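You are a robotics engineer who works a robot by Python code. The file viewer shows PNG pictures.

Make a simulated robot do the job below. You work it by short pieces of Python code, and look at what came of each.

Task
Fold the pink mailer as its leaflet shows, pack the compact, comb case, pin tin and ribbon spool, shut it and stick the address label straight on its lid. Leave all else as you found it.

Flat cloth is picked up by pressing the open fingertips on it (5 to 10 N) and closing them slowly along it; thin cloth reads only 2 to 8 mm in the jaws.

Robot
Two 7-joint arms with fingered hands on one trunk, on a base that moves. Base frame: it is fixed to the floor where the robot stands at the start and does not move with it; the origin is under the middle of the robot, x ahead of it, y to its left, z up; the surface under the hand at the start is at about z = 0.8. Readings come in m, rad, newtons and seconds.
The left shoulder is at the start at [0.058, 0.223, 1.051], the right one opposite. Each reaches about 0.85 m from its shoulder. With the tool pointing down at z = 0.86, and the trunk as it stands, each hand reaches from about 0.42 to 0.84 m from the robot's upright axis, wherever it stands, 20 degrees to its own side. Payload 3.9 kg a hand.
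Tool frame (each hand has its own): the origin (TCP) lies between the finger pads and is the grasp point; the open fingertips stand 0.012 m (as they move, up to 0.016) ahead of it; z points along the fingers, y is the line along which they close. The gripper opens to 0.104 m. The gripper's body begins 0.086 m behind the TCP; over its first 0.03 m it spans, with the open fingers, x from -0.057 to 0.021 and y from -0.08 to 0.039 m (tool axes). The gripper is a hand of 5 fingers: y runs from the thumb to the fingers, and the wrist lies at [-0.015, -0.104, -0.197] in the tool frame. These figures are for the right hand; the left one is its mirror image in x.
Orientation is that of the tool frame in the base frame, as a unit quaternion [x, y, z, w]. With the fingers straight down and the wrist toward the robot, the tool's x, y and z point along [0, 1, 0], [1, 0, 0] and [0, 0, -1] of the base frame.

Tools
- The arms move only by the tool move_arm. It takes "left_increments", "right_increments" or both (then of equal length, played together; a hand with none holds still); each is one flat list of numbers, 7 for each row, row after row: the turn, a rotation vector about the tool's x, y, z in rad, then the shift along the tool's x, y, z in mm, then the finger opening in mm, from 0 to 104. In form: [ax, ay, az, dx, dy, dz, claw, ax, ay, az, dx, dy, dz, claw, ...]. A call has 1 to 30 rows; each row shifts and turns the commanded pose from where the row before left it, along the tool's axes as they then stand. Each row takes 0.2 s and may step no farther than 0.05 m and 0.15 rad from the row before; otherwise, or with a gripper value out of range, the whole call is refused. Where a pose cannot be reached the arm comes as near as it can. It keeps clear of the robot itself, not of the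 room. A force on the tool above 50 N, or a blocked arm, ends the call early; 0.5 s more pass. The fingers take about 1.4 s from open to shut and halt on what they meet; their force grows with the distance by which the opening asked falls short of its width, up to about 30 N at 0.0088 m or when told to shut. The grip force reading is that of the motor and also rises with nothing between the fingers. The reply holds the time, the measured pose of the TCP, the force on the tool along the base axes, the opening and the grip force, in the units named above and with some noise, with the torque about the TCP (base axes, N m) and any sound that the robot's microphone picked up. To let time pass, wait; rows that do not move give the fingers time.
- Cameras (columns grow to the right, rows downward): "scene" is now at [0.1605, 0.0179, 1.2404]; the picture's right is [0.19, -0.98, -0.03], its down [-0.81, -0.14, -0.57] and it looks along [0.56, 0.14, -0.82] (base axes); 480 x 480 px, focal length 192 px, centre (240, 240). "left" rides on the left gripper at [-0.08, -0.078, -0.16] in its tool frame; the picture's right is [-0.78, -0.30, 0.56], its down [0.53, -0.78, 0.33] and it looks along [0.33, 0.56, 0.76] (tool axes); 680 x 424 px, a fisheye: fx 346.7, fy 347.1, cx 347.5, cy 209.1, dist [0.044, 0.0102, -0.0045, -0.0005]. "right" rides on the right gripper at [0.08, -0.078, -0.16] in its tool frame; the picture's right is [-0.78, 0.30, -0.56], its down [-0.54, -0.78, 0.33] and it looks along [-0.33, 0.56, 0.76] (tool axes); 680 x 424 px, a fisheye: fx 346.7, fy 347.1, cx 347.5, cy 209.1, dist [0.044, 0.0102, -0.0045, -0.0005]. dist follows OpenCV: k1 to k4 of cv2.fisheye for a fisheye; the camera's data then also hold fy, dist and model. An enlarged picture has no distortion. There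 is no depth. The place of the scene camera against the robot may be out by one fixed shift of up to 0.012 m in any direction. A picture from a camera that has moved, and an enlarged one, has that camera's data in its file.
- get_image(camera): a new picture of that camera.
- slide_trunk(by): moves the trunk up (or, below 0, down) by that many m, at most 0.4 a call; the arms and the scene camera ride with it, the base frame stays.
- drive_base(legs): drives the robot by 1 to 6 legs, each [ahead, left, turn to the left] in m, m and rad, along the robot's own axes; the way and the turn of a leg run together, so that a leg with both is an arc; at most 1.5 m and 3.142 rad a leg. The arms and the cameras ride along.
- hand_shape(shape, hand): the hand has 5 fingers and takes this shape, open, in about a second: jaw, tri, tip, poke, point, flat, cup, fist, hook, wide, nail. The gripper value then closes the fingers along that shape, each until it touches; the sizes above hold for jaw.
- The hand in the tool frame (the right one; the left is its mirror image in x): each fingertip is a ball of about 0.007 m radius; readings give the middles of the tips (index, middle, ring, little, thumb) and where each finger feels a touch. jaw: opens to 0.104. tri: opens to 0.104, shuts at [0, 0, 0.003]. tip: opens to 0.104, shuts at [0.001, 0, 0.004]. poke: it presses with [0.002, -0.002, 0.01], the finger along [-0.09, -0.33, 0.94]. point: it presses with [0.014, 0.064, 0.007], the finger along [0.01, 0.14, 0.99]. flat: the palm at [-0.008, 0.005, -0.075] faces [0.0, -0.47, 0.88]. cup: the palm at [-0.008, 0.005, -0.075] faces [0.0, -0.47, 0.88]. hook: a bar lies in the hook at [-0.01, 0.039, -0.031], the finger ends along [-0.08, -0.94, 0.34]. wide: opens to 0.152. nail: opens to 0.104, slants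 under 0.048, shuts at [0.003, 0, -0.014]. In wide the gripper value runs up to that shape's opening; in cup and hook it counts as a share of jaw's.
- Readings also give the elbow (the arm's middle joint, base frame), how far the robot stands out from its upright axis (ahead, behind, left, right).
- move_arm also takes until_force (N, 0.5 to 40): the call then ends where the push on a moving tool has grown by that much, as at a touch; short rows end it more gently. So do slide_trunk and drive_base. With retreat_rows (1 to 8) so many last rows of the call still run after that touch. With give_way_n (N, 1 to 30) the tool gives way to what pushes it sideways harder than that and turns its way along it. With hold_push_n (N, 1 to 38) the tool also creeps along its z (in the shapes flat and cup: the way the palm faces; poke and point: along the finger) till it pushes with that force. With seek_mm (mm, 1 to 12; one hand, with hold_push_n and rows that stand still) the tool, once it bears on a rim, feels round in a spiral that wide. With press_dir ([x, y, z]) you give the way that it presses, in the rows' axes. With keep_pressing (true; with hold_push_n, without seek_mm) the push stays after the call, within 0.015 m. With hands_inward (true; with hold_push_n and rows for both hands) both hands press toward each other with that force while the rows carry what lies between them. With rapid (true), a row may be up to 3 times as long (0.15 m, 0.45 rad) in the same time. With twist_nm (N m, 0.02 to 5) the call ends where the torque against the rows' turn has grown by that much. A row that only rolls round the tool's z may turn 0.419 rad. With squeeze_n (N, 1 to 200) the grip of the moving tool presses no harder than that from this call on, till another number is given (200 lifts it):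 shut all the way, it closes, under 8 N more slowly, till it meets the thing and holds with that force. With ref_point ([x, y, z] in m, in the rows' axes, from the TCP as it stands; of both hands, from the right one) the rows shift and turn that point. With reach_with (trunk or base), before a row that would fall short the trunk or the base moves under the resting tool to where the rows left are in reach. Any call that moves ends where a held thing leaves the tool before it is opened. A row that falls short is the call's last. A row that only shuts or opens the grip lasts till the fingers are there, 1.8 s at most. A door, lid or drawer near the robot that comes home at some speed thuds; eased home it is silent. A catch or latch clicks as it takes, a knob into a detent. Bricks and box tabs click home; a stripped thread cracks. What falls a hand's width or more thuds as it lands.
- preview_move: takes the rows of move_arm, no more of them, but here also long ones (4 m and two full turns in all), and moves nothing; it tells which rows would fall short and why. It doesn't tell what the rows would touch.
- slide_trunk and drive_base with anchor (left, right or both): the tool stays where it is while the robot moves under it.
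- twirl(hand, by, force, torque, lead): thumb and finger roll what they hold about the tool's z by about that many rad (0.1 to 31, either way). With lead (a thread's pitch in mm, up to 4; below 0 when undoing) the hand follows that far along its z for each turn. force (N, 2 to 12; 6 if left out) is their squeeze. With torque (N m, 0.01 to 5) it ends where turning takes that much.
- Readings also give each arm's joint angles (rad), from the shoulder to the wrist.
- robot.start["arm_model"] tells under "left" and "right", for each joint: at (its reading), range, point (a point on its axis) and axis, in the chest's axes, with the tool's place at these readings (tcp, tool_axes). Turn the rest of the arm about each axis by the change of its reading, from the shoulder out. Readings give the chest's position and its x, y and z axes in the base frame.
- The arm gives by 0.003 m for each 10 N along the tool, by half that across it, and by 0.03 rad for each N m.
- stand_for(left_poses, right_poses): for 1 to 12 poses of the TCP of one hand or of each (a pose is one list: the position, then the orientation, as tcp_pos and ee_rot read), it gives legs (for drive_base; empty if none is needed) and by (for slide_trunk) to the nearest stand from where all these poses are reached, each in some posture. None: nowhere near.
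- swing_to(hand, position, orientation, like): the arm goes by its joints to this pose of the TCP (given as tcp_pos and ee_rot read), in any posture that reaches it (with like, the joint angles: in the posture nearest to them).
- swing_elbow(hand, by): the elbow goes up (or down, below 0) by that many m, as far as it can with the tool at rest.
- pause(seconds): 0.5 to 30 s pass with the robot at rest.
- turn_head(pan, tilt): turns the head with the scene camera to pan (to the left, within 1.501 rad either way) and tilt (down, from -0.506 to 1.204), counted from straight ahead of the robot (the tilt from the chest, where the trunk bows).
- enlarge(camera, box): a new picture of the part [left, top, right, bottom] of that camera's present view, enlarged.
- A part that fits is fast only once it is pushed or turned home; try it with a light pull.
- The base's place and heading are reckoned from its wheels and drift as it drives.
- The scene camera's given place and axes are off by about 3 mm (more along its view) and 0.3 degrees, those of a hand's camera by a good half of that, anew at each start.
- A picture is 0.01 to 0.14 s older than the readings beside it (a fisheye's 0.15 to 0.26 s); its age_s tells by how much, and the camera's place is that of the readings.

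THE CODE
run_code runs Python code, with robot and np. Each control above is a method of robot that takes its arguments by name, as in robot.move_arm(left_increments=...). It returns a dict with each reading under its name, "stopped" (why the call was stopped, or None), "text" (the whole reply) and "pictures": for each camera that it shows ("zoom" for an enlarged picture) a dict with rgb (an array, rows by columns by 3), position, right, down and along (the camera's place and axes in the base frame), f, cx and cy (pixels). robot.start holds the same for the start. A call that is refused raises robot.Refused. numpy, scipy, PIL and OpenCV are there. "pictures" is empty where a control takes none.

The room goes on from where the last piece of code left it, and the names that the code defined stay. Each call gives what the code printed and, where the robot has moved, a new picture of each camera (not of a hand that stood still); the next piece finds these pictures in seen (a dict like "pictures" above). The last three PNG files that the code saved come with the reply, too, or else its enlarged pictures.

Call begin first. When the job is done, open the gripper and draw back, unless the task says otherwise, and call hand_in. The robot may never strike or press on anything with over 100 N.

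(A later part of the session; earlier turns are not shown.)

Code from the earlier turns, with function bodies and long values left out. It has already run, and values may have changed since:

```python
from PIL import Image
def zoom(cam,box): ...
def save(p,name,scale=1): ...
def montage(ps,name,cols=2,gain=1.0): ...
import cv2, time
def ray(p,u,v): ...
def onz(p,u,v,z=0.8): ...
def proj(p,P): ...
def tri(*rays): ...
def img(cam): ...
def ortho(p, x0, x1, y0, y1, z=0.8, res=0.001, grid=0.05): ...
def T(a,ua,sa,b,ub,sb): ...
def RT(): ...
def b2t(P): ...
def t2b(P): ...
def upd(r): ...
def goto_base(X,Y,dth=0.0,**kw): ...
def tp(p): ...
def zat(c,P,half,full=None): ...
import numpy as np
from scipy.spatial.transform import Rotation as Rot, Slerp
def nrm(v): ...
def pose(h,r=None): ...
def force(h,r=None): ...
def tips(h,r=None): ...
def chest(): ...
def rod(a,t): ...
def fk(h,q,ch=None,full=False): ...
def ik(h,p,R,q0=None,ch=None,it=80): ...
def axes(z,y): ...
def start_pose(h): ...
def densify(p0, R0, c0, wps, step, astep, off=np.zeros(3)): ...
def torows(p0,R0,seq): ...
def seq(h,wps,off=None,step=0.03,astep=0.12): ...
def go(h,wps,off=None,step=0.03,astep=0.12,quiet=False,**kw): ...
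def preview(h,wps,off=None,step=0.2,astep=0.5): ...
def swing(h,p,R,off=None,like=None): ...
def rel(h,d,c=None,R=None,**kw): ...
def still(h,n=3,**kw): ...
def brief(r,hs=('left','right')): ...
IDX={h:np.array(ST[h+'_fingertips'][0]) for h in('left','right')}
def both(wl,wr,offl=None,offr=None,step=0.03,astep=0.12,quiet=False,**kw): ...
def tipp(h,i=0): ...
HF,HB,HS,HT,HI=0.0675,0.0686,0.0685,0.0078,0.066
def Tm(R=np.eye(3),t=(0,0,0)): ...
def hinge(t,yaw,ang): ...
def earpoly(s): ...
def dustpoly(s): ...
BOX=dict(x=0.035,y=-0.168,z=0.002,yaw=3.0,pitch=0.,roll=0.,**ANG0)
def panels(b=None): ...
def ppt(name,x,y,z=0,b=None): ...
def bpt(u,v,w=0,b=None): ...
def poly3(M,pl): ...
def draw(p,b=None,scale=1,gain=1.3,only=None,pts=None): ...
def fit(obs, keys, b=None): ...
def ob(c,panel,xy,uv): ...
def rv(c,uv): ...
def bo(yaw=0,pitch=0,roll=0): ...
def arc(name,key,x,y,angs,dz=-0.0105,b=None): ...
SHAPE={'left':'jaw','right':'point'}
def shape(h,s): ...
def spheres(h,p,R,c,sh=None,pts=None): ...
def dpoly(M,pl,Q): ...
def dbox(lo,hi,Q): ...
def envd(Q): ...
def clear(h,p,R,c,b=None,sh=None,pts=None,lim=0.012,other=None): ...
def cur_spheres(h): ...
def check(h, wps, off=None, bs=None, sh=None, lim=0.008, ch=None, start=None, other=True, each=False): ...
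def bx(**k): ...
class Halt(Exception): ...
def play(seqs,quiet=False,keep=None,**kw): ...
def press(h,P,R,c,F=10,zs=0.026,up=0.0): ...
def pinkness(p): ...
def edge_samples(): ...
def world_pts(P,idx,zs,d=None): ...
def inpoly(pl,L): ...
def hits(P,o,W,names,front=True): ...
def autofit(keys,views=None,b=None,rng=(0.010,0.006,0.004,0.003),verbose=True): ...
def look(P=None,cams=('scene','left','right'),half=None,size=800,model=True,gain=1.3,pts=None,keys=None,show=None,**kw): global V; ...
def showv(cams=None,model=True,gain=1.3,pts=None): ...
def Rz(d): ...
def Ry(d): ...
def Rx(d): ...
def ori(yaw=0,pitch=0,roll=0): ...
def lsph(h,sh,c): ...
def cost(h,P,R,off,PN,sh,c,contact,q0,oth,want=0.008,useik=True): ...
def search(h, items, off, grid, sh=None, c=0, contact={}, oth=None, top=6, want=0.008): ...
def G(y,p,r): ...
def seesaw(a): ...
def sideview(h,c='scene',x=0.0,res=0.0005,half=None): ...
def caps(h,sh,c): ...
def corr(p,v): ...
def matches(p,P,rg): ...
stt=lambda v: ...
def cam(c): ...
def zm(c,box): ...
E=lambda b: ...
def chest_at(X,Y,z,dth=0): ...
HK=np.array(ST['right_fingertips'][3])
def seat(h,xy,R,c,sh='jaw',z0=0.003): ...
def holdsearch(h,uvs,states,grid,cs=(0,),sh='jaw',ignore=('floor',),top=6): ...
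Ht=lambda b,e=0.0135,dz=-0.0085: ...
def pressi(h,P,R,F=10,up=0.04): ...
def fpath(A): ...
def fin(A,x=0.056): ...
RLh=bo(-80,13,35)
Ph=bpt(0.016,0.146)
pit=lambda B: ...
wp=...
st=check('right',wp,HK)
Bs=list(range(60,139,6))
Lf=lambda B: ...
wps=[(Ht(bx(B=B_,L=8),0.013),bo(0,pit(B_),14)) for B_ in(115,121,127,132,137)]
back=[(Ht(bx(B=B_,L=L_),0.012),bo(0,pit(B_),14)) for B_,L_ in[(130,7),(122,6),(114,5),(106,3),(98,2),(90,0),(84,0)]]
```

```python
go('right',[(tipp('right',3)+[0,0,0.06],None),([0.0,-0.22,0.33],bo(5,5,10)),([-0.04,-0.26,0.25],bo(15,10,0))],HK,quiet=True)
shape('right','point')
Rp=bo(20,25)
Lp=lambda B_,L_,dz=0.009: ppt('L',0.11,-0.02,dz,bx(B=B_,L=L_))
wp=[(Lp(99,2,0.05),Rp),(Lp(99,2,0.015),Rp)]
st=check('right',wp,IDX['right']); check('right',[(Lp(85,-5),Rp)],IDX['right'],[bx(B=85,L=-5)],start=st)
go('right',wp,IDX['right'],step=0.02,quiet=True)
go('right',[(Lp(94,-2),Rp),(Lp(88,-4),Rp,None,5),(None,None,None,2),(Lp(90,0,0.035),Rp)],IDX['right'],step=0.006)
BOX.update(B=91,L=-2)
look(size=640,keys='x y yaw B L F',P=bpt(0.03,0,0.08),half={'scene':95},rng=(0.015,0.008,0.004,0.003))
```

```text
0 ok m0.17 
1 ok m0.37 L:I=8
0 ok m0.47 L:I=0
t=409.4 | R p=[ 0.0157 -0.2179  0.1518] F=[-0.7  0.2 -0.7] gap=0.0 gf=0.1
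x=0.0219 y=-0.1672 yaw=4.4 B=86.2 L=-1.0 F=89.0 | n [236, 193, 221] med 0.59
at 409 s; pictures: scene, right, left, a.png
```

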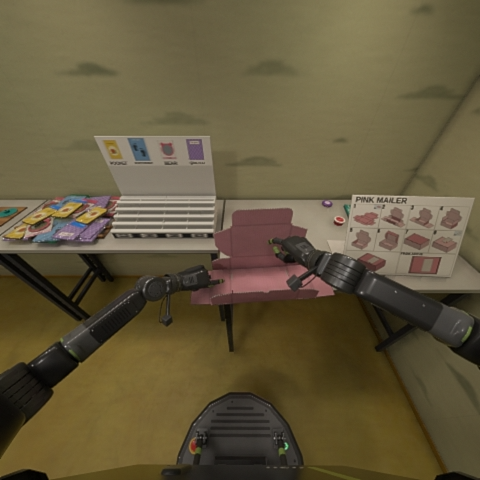

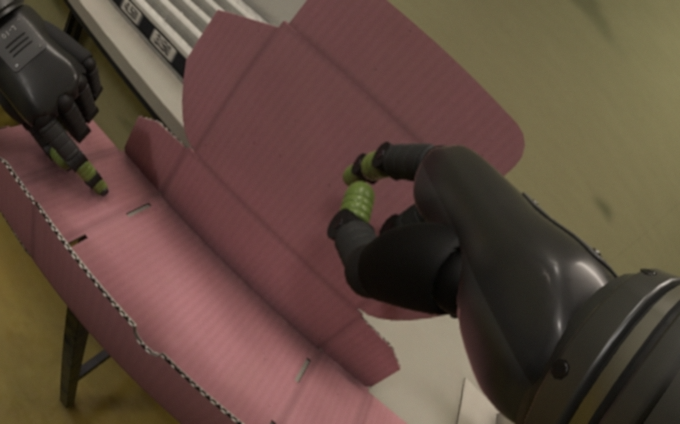

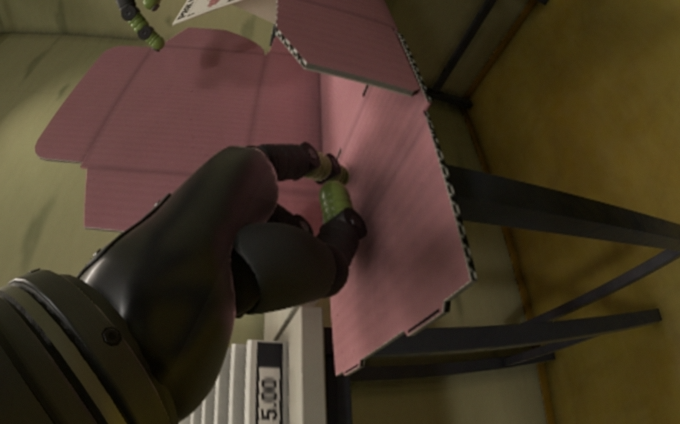

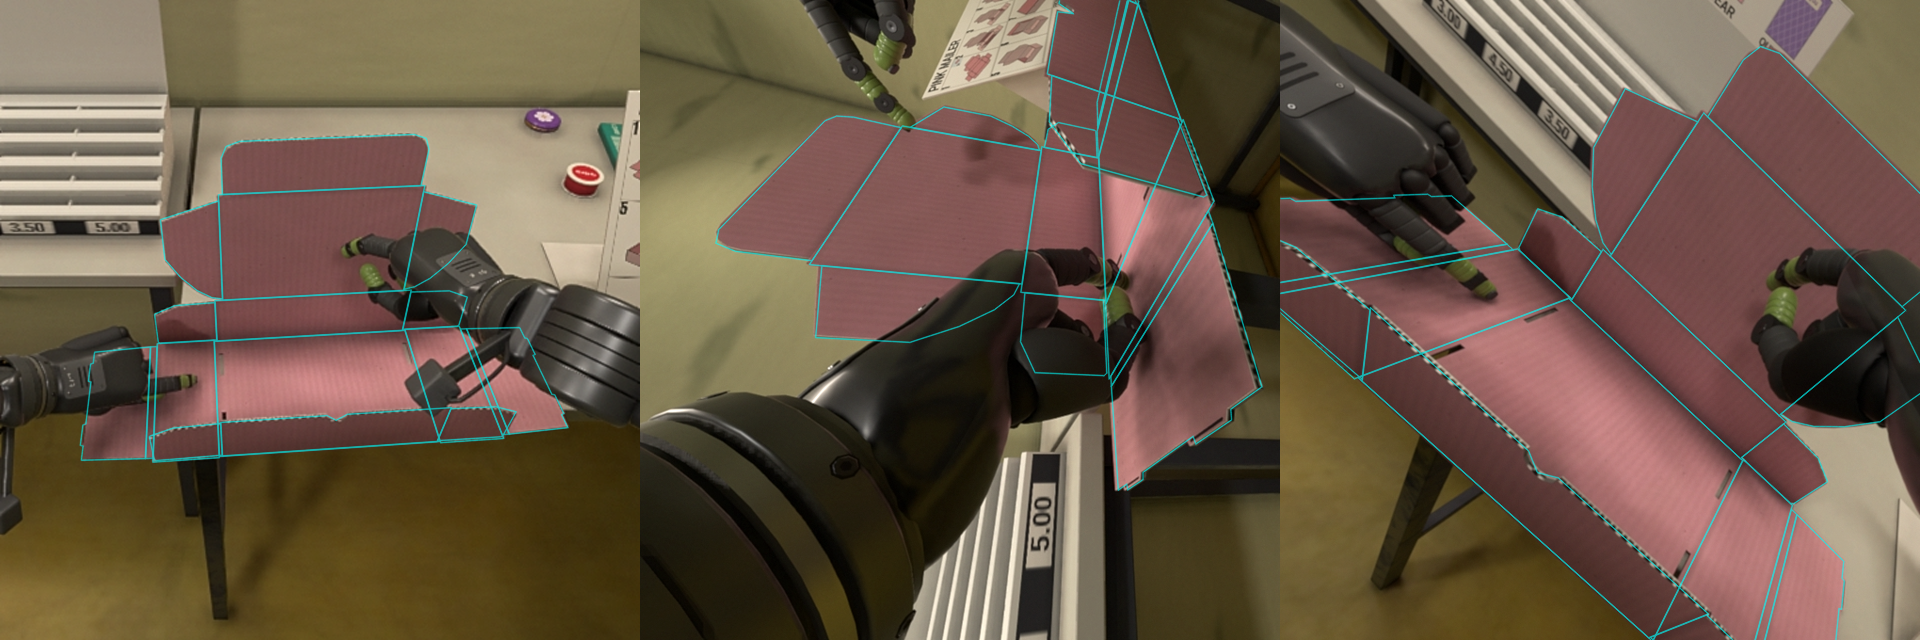

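```python
def gcost(h,P,Rs,off,b,sh,c,contact,oth,want=0.010):
    N,Q0,Rr=lsph(h,sh,c); n=len(N); Q=np.einsum('gij,nj->gni',Rs,Q0-off)+P; Qf=Q.reshape(-1,3); C=np.zeros(len(Rs))
    for k,(M,pl) in panels(b).items():
        A=poly3(M,pl); m=dbox(A.min(0),A.max(0),Qf)<0.06; d=np.full(len(Qf),0.06)
        if m.any(): d[m]=dpoly(M,pl,Qf[m])
        d=d.reshape(-1,n)-0.0015-Rr; w=np.where(np.isin(N,list(contact.get(k,''))),0.0,want); C+=(np.maximum(w-d,0).max(1)*1000)**2
    for k,d in envd(Qf).items():
        w={'table':0.005,'table2':0.008}.get(k,0.035); w=np.where(np.isin(N,list(contact.get(k,''))),-0.003,w); C+=(np.maximum(w-(d.reshape(-1,n)-Rr),0).max(1)*1000)**2
    if oth is not None:
        from scipy.spatial.distance import cdist
        d=(cdist(Qf,oth[1][::2])-oth[2][::2]).min(1).reshape(-1,n)-Rr; C+=(np.maximum(0.035-d,0).max(1)*1000)**2
    return C
def planori(h,items,off,grid,sh=None,c=0,contact={},oth=None,pref=None,wrot=0.02,wpref=0.004,want=0.010):
    sh=sh or SHAPE[h]; Rs=np.array([bo(*g) for g in grid]); qs=Rot.from_matrix(Rs).as_quat()
    ang=np.degrees(2*np.arccos(np.clip(np.abs(qs@qs.T),0,1))); Tm_=wrot*ang**2
    base=0 if pref is None else wpref*np.degrees(2*np.arccos(np.clip(np.abs(qs@Rot.from_matrix(bo(*pref)).as_quat()),0,1)))**2
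    Cs=[gcost(h,np.array(P),Rs,off,b,sh,c,contact,oth,want) for P,b in items]
    acc=Cs[0]+base; bk=[]
    for C in Cs[1:]:
        tot=acc[:,None]+Tm_; j=tot.argmin(0); bk.append(j); acc=tot.min(0)+C+base
    i=[int(acc.argmin())]
    for j in bk[::-1]: i.append(int(j[i[-1]]))
    i=i[::-1]; print([(grid[k],round(float(C[k]))) for k,C in zip(i,Cs)]); return [grid[k] for k in i]
def earpt(n,a,x=0.054,hgt=0.040,dz=-0.009,b=None):
    s=1 if n in('EFL','EBR') else -1
    return ppt(n,x,s*(hgt-0.033),dz,dict(b or BOX,**{n:a}))
rel('left',[0,0.01,0.06],keep=False,quiet=True); go('left',[([-0.02,0.05,0.14],bo(-80))],quiet=True)
go('right',[([-0.04,-0.36,0.14],bo(50,10))],IDX['right'],quiet=True)
shape('left','jaw')
Ph=bpt(-0.005,0.04); RLh=bo(-90,0,5)
check('left',[([Ph[0],Ph[1],0.13],RLh,80),([Ph[0],Ph[1],0.015],RLh,80)],lim=0.015)
press('left',Ph,RLh,80,F=15,up=0.1)
oth=cur_spheres('left'); GR=G(range(0,121,15),range(-10,31,10),range(-30,31,15)); AE=[-8,15,40,65,90,110,125,138]
t0=time.time(); PL={}
for n in('EBR','EFR'):
    PL[n]=planori('right',[(earpt(n,a),bx(**{n:max(a,0)})) for a in AE],IDX['right'],GR,contact={n:'I'},oth=oth,pref=(55,5,0))
print(time.time()-t0)
```

```text
0 ok m0.71 
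1 ok m0.65 floor:I=1 floor:T=1 floor:M=2 table:I=4 table:T=4 table:M=5 floor:R=8 table:R=11
  off target left [ 0.0008 -0.002   0.0081] 0.008
t=422.2 | L p=[ 0.0153 -0.129   0.0152] F=[-1.4  0.9 13.2] gap=79.8 gf=0.0 touch:I[ 0.01  -0.181  0.003],T[ 0.008 -0.075  0.005]
[((75, -10, 0), 0), ((60, -10, 0), 0), ((60, 0, 0), 0), ((60, 10, 0), 0), ((60, 10, 0), 0), ((60, 10, 0), 0), ((60, 10, 0), 0), ((60, 10, 0), 2)]
[((60, 10, 0), 0), ((60, 10, 0), 0), ((60, 10, 0), 0), ((60, 10, 0), 0), ((60, 10, 0), 0), ((60, 10, 0), 0), ((60, 10, 0), 0), ((75, 10, 0), 0)]
1.8728587627410889
at 422 s; pictures: scene, right, left
```

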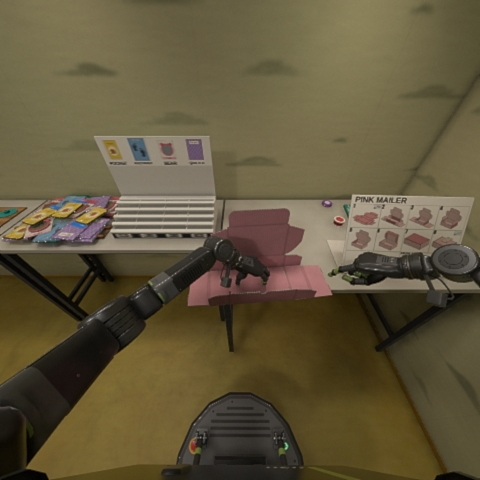

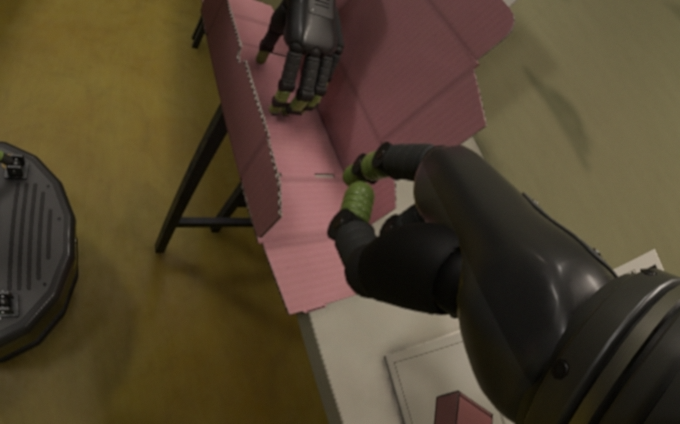

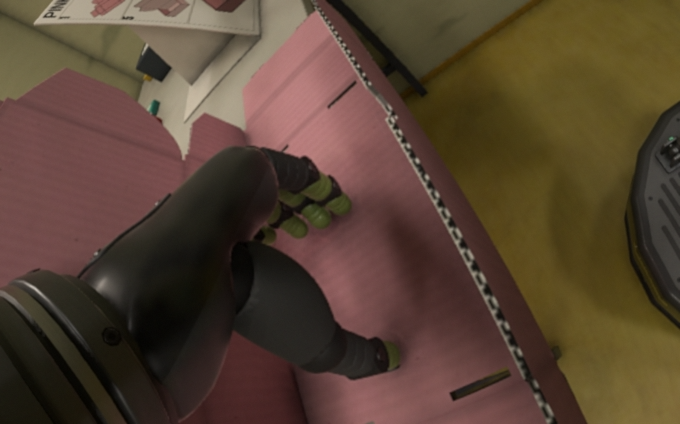

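```python
def interp_path(n,A,gs,An,fn=earpt,**kw):
    sl=Slerp(A,Rot.from_matrix([bo(*g) for g in gs])); return [(fn(n,a,**kw),sl(np.clip(a,A[0],A[-1])).as_matrix()) for a in An]
n='EBR'; An=[-8,5,20,35,50,65,80,95,108,120,128,134]
w=interp_path(n,AE,PL[n],An); side=Rz(BOX['yaw'])@np.array([0,-1.,0])
wp=[(w[0][0]+side*0.05+[-0.06,0,0.03],w[0][1]),(w[0][0]+side*0.04+[0.005,0,0],w[0][1]),w[0]]
st=check('right',wp,IDX['right']); check('right',w[1:],IDX['right'],[bx(**{n:a}) for a in An[1:]],start=st)
print(preview('right',wp+w,IDX['right']))
```

```text
0 ok m0.61 
1 REACH 0.032 m0.06 leaflet:W=1 leaflet:P=16
2 REACH 0.025 m0.09 EBR:I=7 leaflet:W=12 leaflet:P=30
0 ok m0.58 EBR:I=-1
1 ok m0.76 EBR:I=-1
2 ok m0.81 EBR:I=-1
3 ok m0.85 EBR:I=-0
4 ok m0.88 EBR:I=0
5 ok m0.90 EBR:I=0
6 ok m0.91 EBR:I=0
7 ok m0.92 EBR:I=0
8 ok m0.92 EBR:I=0
9 ok m0.92 EBR:I=0
10 ok m0.92 EBR:I=0
right hand would fall short: row 6 (row 6: the arm is stretched; short by 0.033 m and 0.0 rad; another posture of the arm reaches the last pose; with reach_with the robot looks for a place from which the rows are in reach)
right fingertips at the last pose, as now bent (base frame): [[0.264, 0.258, 0.844], [0.272, 0.176, 0.888], [0.287, 0.17, 0.894], [0.298, 0.167, 0.897], [0.254, 0.223, 0.865]]
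at 422 s; pictures: scene
```

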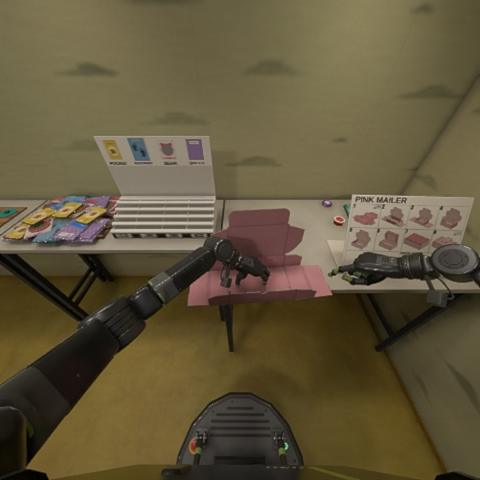

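```python
ex=lambda n,a: earpt(n,a,x=np.interp(a,[0,60],[0.060,0.054]))
GR2=G(range(20,61,10),range(-20,21,10),range(-20,21,10))
PL[n]=planori('right',[(ex(n,a),bx(**{n:max(a,0)})) for a in AE],IDX['right'],GR2,contact={n:'I'},oth=oth,pref=(45,5,0),want=0.008)
w=interp_path(n,AE,PL[n],An,fn=ex)
wp=[(w[0][0]+side*0.024+[-0.06,0,0.03],w[0][1]),(w[0][0]+side*0.022+[0.003,0,0.012],w[0][1]),w[0]]
st=check('right',wp,IDX['right']); check('right',w[1:],IDX['right'],[bx(**{n:a}) for a in An[1:]],start=st)
print(preview('right',wp+w,IDX['right']))
```

```text
[((40, 0, 10), 2), ((40, 0, 10), 0), ((40, 0, 10), 0), ((40, 0, 10), 0), ((40, 0, 10), 0), ((40, 0, 10), 0), ((40, 0, 10), 0), ((40, 0, 10), 0)]
0 ok m0.78 
1 ok m0.77 EBR:I=2 leaflet:P=26
2 ok m0.80 EBR:T=7 EBR:I=7
0 ok m0.87 EBR:I=-0
1 ok m0.88 EBR:I=0
2 ok m0.89 EBR:I=0
3 ok m0.91 EBR:I=0
4 ok m0.93 EBR:I=0
5 ok m0.94 EBR:I=0
6 ok m0.96 EBR:I=0
7 ok m0.97 EBR:I=0
8 ok m0.97 EBR:I=0
9 ok m0.97 EBR:I=0
10 ok m0.98 EBR:I=0
every row is in reach
right fingertips at the last pose, as now bent (base frame): [[0.263, 0.258, 0.844], [0.256, 0.181, 0.896], [0.269, 0.17, 0.9], [0.279, 0.164, 0.901], [0.249, 0.23, 0.871]]
at 422 s; pictures: scene
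```

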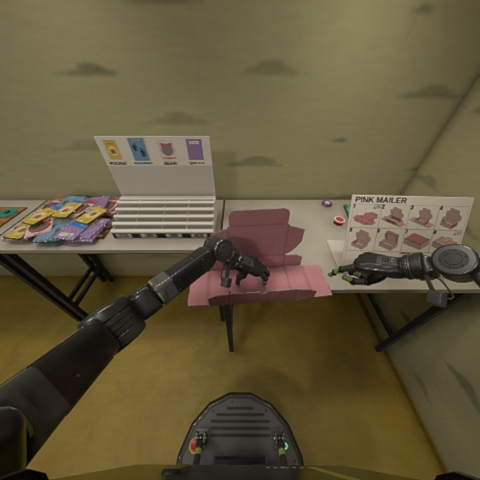

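```python
wp[1]=(w[0][0]+side*0.025+[0.003,0,0.02],w[0][1])
go('right',wp[:1],IDX['right'],quiet=True); go('right',wp[1:],IDX['right'],step=0.01)
go('right',w[1:8]+[(None,None,None,2)],IDX['right'],step=0.005)
BOX.update(EBR=95,B=90)
look(size=640,keys='x y yaw B EBR',P=bpt(0.03,-0.06,0.04),half={'scene':60},rng=(0.015,0.008,0.004,0.003))
```

```text
t=427.0 | R p=[ 0.0931 -0.385   0.0373] F=[-0.5  0.9 -0.1] gap=0.0 gf=0.0
t=431.9 | R p=[ 0.0189 -0.3375  0.0413] F=[ 0.1 -1.  -0.1] gap=0.0 gf=0.1 touch:I[ 0.054 -0.276  0.039]
x=0.0195 y=-0.1579 yaw=4.9 B=92.6 EBR=81.3 | n [223, 94, 110] med 0.59
at 432 s; pictures: scene, right, a.png
```

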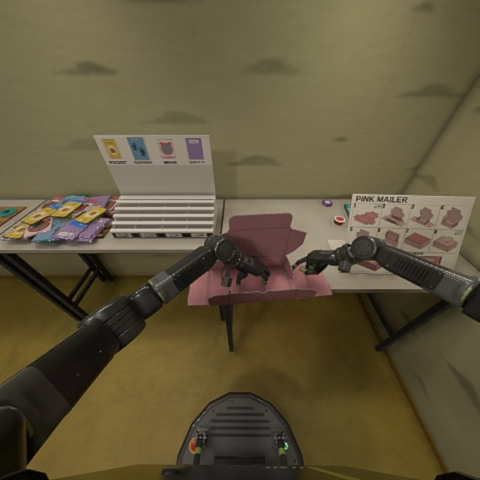

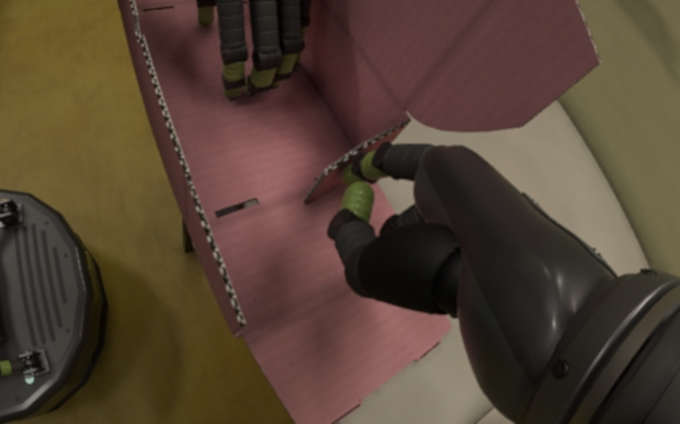

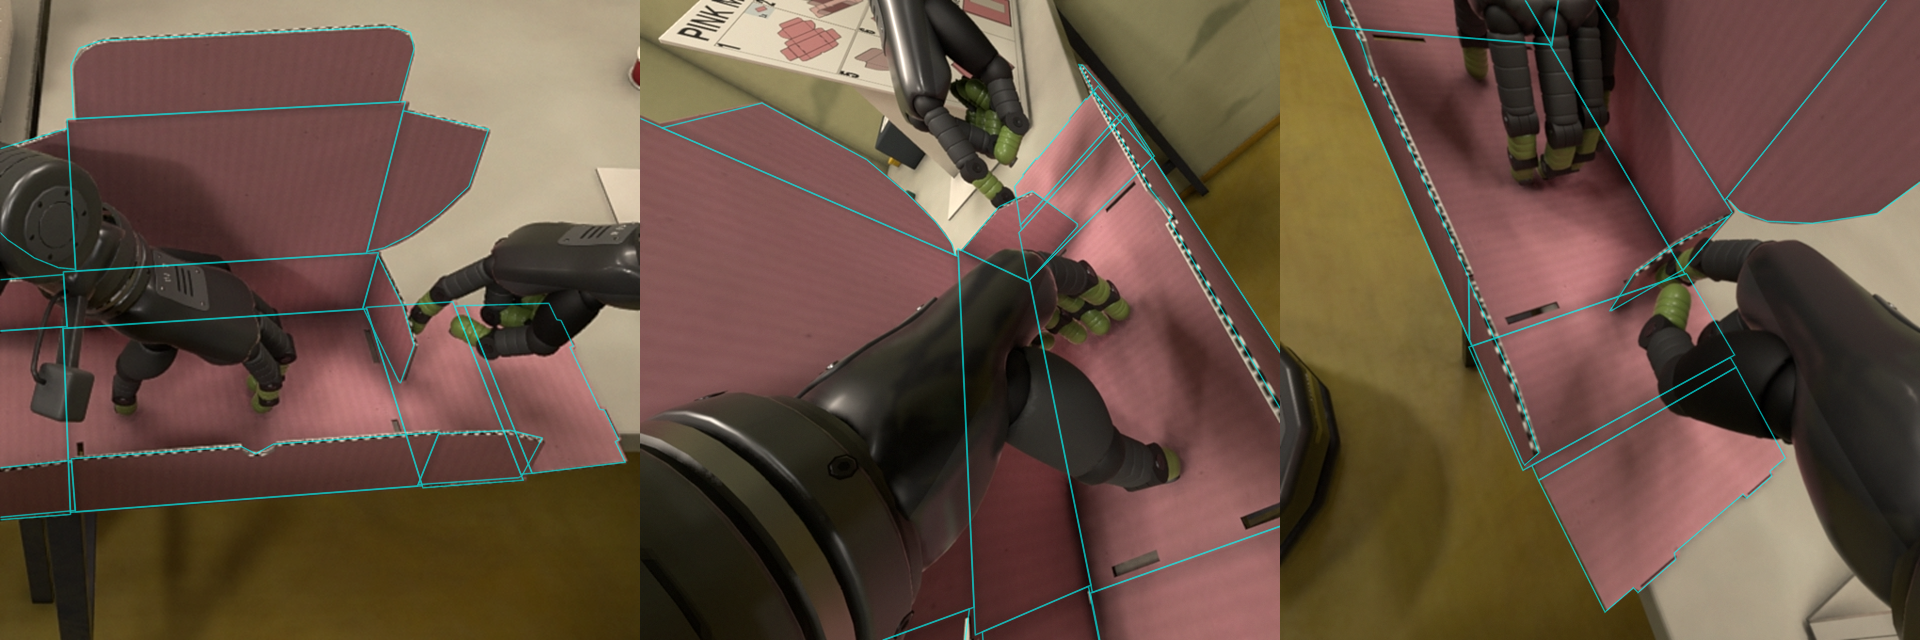

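```python
BOX['B']=91.5
w=interp_path(n,AE,PL[n],[90,102,114,124,133],fn=ex)
go('right',w+[(None,None,None,3)],IDX['right'],step=0.005)
BOX.update(EBR=131)
look(size=640,keys='x y yaw B EBR',P=bpt(0.03,-0.06,0.04),half={'scene':60},rng=(0.012,0.006,0.004,0.003))
go('right',interp_path(n,AE,PL[n],[120,105,90,72],fn=ex),IDX['right'],step=0.008,quiet=True)
BOX.update(EBR=90)
look(size=640,keys='x y yaw B EBR',P=bpt(0.03,-0.06,0.04),half={'scene':60},rng=(0.012,0.006,0.004,0.003))
```

```text
t=435.2 | R p=[ 0.022  -0.2926  0.0363] F=[-0.3 -0.9 -0.4] gap=0.0 gf=0.0 touch:I[ 0.06  -0.233  0.04 ]
x=0.0195 y=-0.1584 yaw=4.9 B=89.8 EBR=130.8 | n [219, 83, 68] med 0.61
x=0.0192 y=-0.1580 yaw=4.9 B=88.7 EBR=89.1 | n [219, 91, 108] med 0.47
at 437 s; pictures: scene, right, a.png
```

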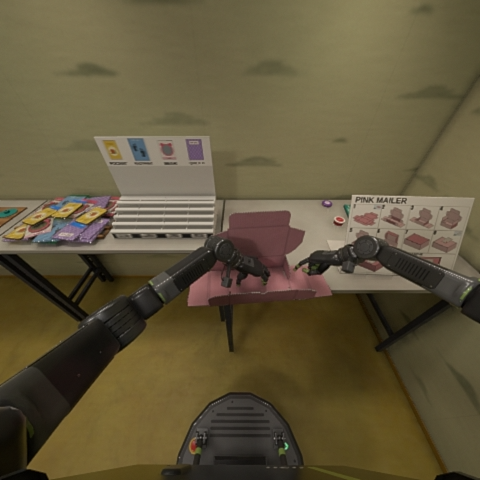

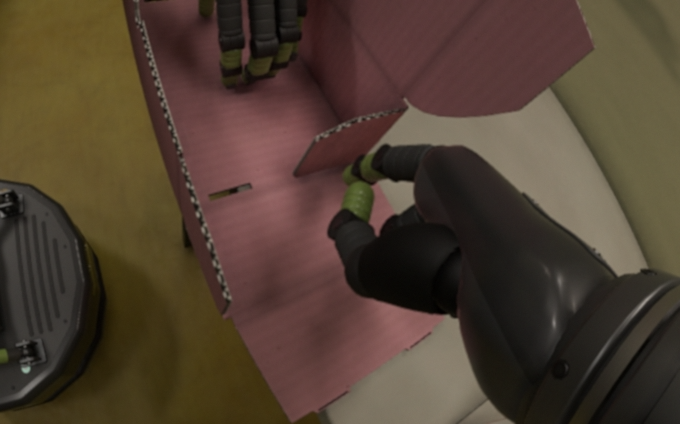

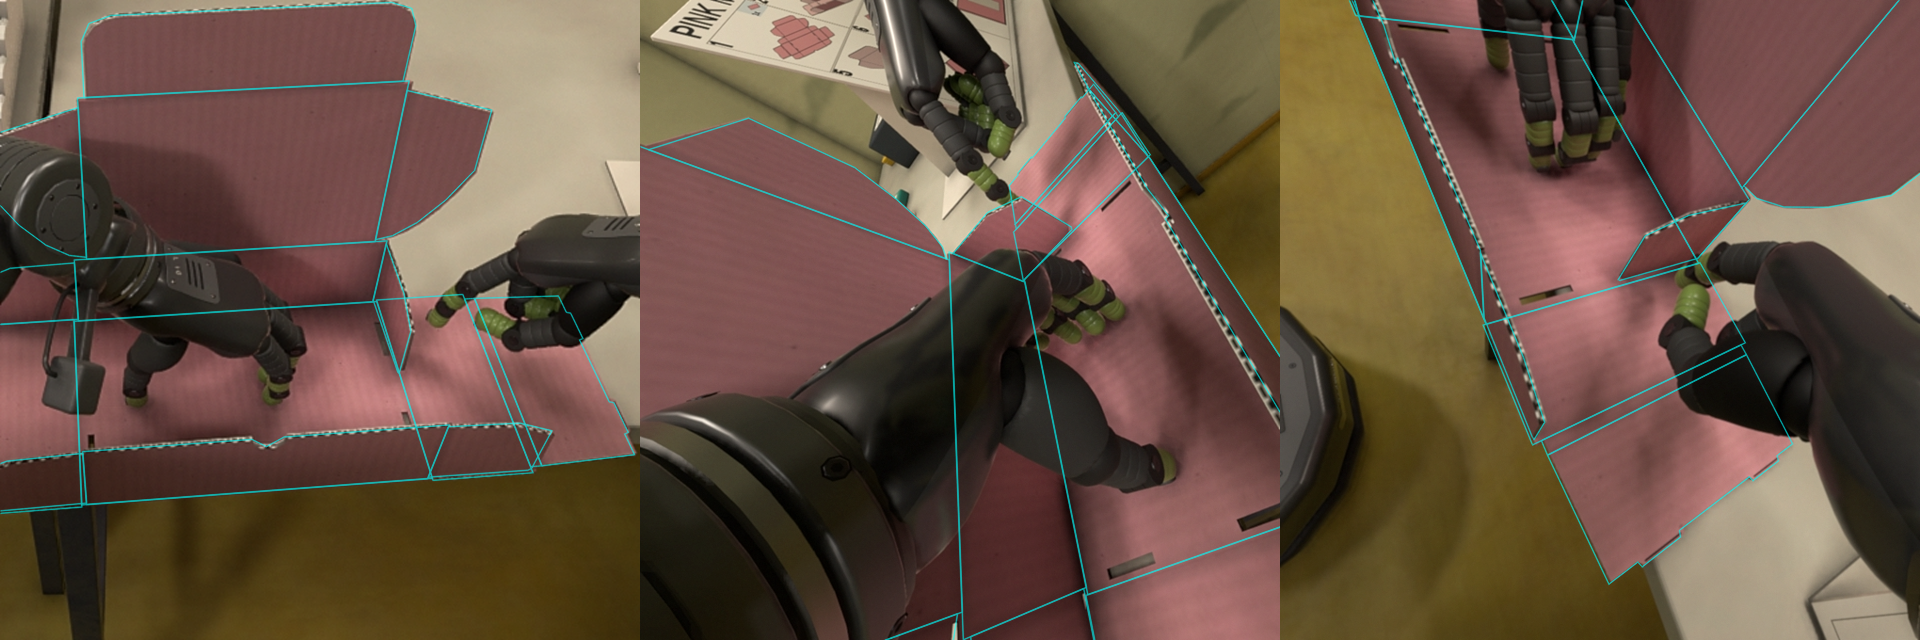

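```python
n='EFR'; oth=cur_spheres('left')
PL[n]=planori('right',[(ex(n,a),bx(**{n:max(a,0)})) for a in AE],IDX['right'],G(range(30,91,15),range(-10,21,10),range(-20,21,10)),contact={n:'I'},oth=oth,pref=(60,5,0),want=0.008)
An=[-10,5,20,35,50,65,80,95,108,120,127,133]
w=interp_path(n,AE,PL[n],An,fn=ex)
wp=[(tipp('right')+side*0.02+[-0.01,0,0.05],None),(w[0][0]+[-0.005,0,0.05],w[0][1]),w[0]]
st=check('right',wp,IDX['right']); check('right',w[1:],IDX['right'],[bx(**{n:a}) for a in An[1:]],start=st)
t=preview('right',wp+w,IDX['right']); print(t)
assert 'every row' in t
go('right',wp,IDX['right'],step=0.015,quiet=True)
go('right',w[1:]+[(None,None,None,3)],IDX['right'],step=0.005)
BOX.update(EFR=131,F=90)
kw=dict(size=640,keys='x y yaw F EFR',P=bpt(-0.02,-0.06,0.04),half={'scene':60},rng=(0.012,0.006,0.004,0.003))
look(**kw)
go('right',interp_path(n,AE,PL[n],[120,105,90,72],fn=ex),IDX['right'],step=0.008,quiet=True)
BOX.update(EFR=90); look(**kw)
```

```text
[((60, 10, 0), 0), ((60, 10, 0), 0), ((60, 10, 0), 0), ((60, 10, 0), 0), ((60, 10, 0), 0), ((60, 10, 0), 0), ((60, 10, 0), 0), ((60, 10, 10), 3)]
0 ok m1.04 
1 ok m0.79 
2 ok m0.83 
0 ok m0.95 EFR:I=-1
1 ok m0.91 EFR:I=0
2 ok m0.89 EFR:I=0
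3 ok m0.88 EFR:I=0
4 ok m0.88 EFR:I=0
5 ok m0.89 EFR:I=0
6 ok m0.91 EFR:I=0
7 ok m0.92 EFR:I=0
8 ok m0.94 EFR:I=0
9 ok m0.93 EFR:I=0
10 ok m0.89 EFR:I=0 EFR:T=8
every row is in reach
right fingertips at the last pose, as now bent (base frame): [[0.202, 0.244, 0.843], [0.215, 0.161, 0.884], [0.23, 0.154, 0.888], [0.242, 0.151, 0.89], [0.195, 0.208, 0.864]]
t=449.3 | R p=[-0.0194 -0.3017  0.0273] F=[-0.8 -0.2  0.4] gap=96.0 gf=0.1 touch:I[-0.    -0.236  0.035]
x=0.0224 y=-0.1596(+-3) yaw=7.0 F=98.9(+-2) EFR=123.5(+-4) | n [21, 7, 17] med 1.45
  off target right [ 0.0009  0.0045 -0.0063] 0.018
x=0.0317 y=-0.1668(+-2) yaw=8.5 F=96.5(+-2) EFR=100.3(+-3) | n [19, 16, 11] med 0.84
at 452 s; pictures: scene, right, a.png
```

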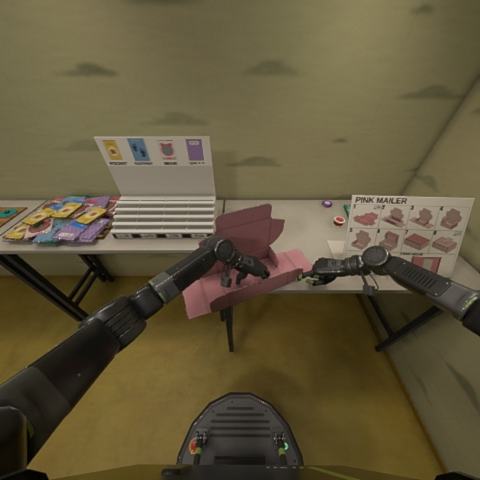

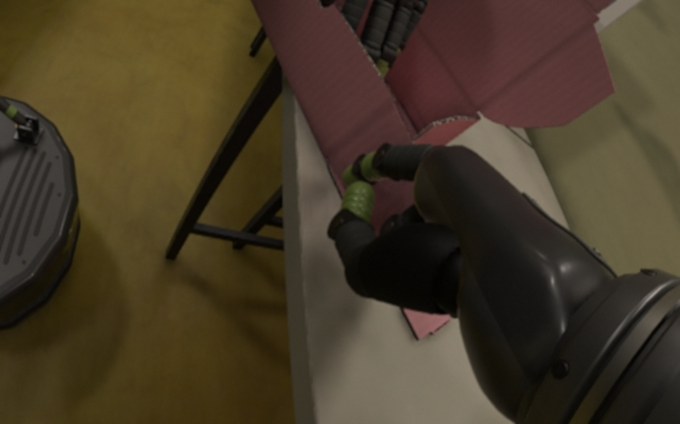

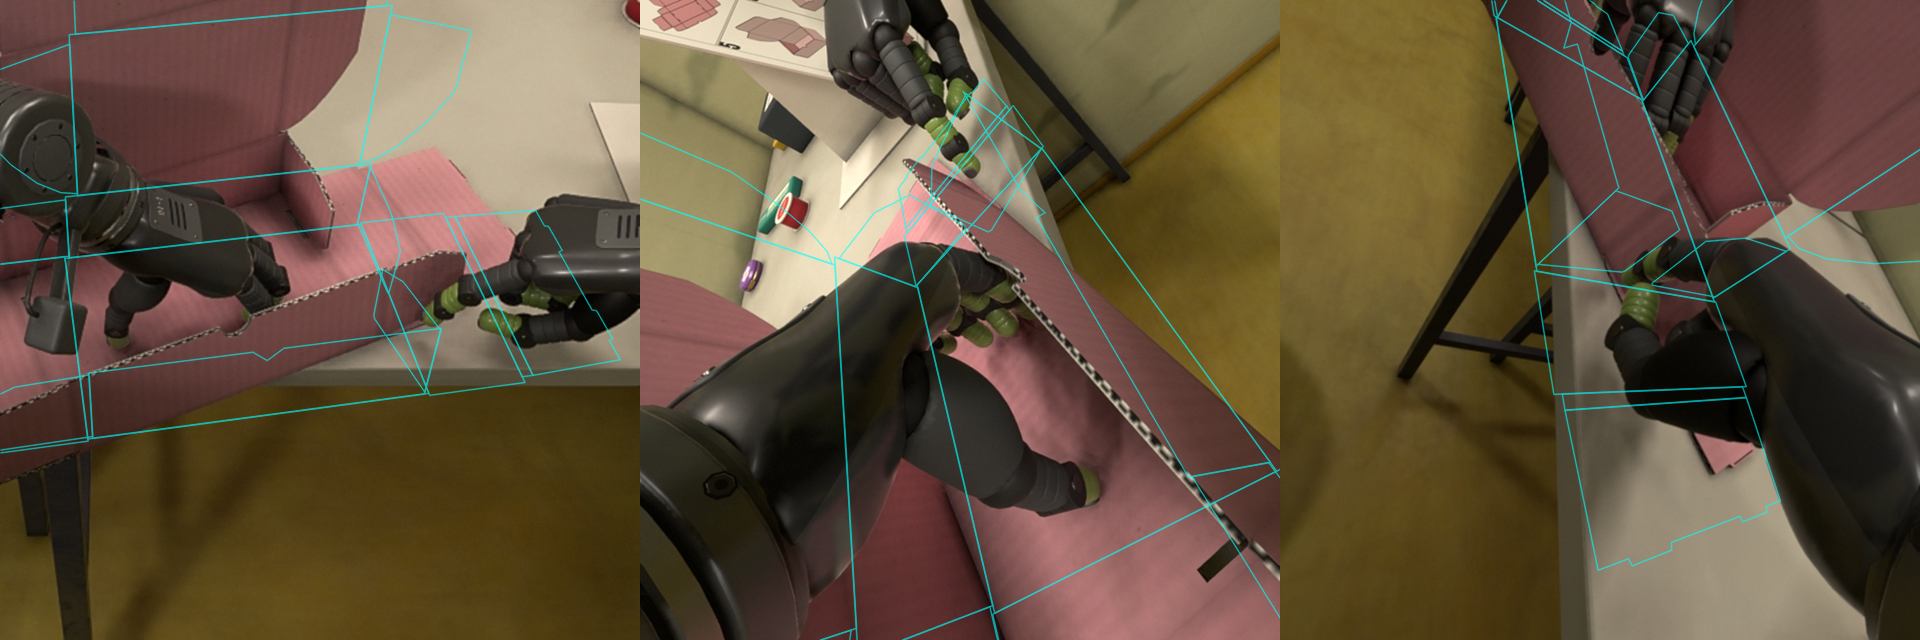

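```python
print(brief(upd(robot.pause(seconds=0.5))))
go('right',[(tipp('right')+[-0.03,-0.02,0.01],None),([-0.06,-0.36,0.13],bo(45,10))],IDX['right'],quiet=True)
BOX.update(x=0.035,y=-0.155,yaw=23,F=97,EFR=8,B=89,EBR=89)
look(size=640,P=bpt(0,0,0.05),half={'scene':80},model=True)
```

```text
t=452.7 | L p=[ 0.016  -0.1288  0.0137] F=[ 2.3  0.1 13.3] gap=78.6 gf=0.0 touch:I[ 0.012 -0.18   0.002],T[ 0.008 -0.075  0.002] | R p=[ 0.0085 -0.3585  0.0159] F=[-0.2 -0.2  0.2] gap=0.0 gf=0.1
at 455 s; pictures: scene, right, a.png
```

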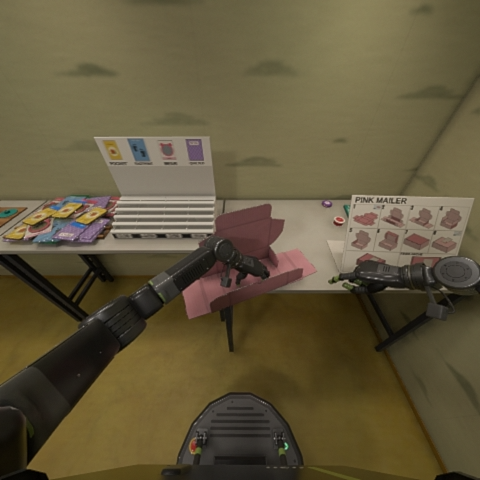

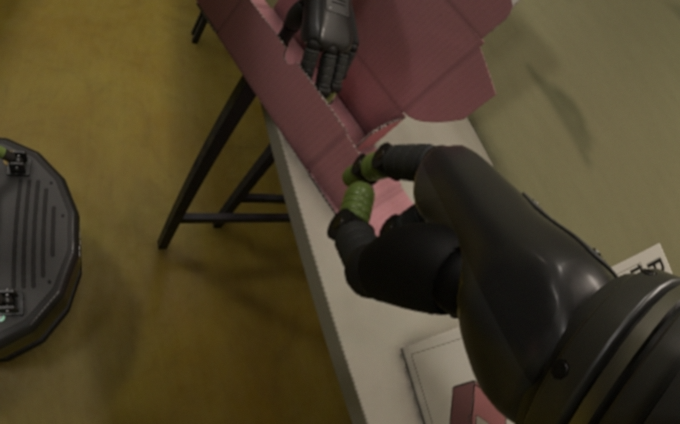

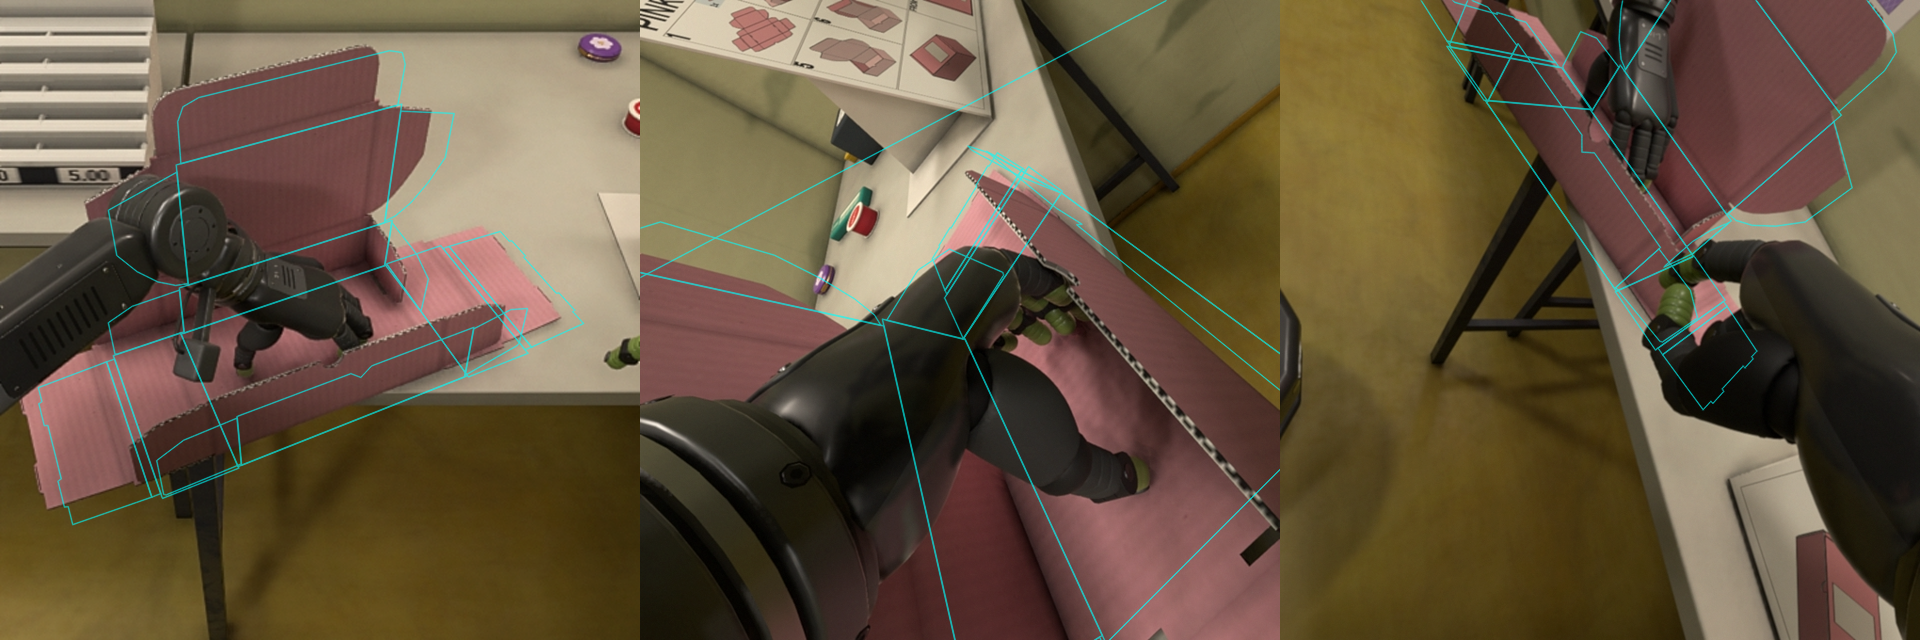

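```python
fit([ob('scene','IR',(HI,-0.069),(560,319)),ob('scene','IR',(HI,0.069),(484,227)),ob('scene','IL',(HI,0.069),(48,509)),ob('scene','F',(HF-0.01,0),(334,366)),ob('left','F',(HF-0.01,0),(1072-640,283))],['x','y','yaw','F'])
autofit('x y yaw pitch F EFR EFL B L EBR SR'.split()); showv()
```

```text
{'x': 0.044, 'y': -0.1347, 'yaw': 22.1, 'F': 102.7} res mm [1.8 1.1 0.6 2.6 2.3]
x=0.0447 y=-0.1339 yaw=22.5 pitch=0.9 F=100.0 EFR=-1.1 EFL=-0.9 B=87.4 L=2.3 EBR=88.6 SR=-0.2 | n [242, 113, 166] med 0.67
at 455 s; pictures: a.png
```

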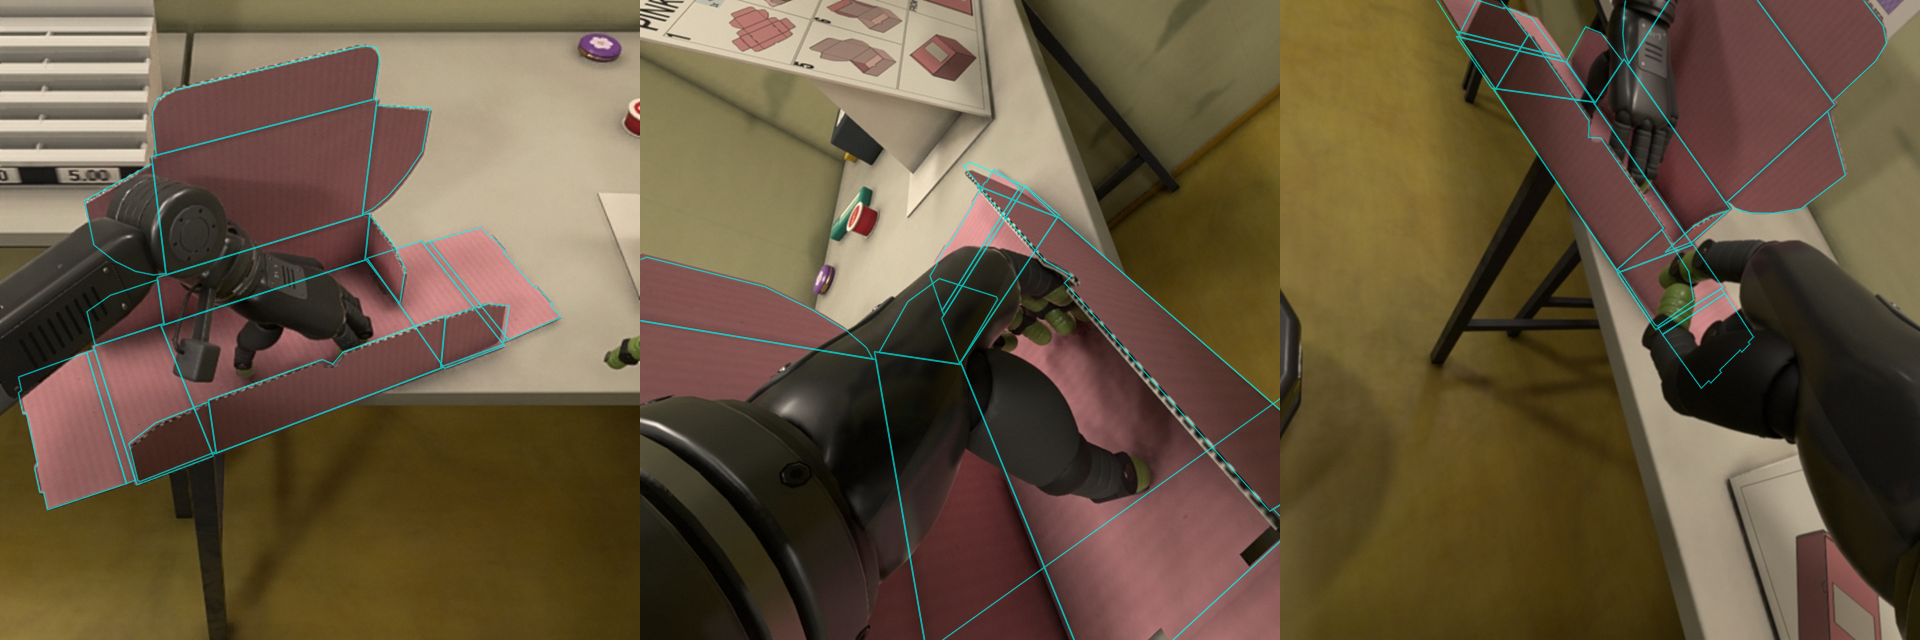

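```python
BOX.update(pitch=0,SR=0,EFR=0,EFL=0,B=88.5,L=0.5)
def release(h,d=(0,0,0.1)):
    p,R=pose(h); p0,R0=start_pose(h)
    go(h,[(p+[0,0,0.004],R0,None,4),(p+[0,0,0.015],R0,None,2),(p+np.array(d),R0)],keep=False,quiet=True)
release('left',(0,0,0.105))
go('left',[([-0.07,0.0,0.16],bo(-50,0))],quiet=True); shape('left','point')
look(size=640,P=bpt(0,0,0.05),keys='x y yaw F B')
def boxpath(tgt,n):
    return [dict(BOX,**{k:BOX[k]+(tgt[k]-BOX[k])*t for k in tgt}) for t in np.linspace(0,1,n)]
bp=boxpath(dict(x=0.031,y=-0.16,yaw=0.0),7)
fr=lambda b,dz=0.009: ppt('F',0.036,0.08,dz,b); fl=lambda b,dz=-0.009: ppt('F',0.03,-0.085,dz,b)
gr=planori('right',[(fr(b),b) for b in bp[::3]],IDX['right'],G(range(20,91,10),range(-20,21,10),range(-30,31,10)),contact={'F':'I'},pref=(45,0,0),want=0.006)
gl=planori('left',[(fl(b),b) for b in bp[::3]],IDX['left'],G(range(-80,-9,10),range(0,31,10),range(-30,31,10)),contact={'F':'I'},pref=(-50,10,0),want=0.008)
```

```text
x=0.0443 y=-0.1327 yaw=22.3 F=100.2 B=88.4 | n [276, 228, 192] med 0.59
[((20, -20, 0), 3), ((20, -20, 0), 3), ((20, -20, 0), 9)]
[((-50, 10, 10), 0), ((-50, 10, 10), 0), ((-50, 10, 10), 0)]
at 461 s; pictures: scene, left, a.png
```

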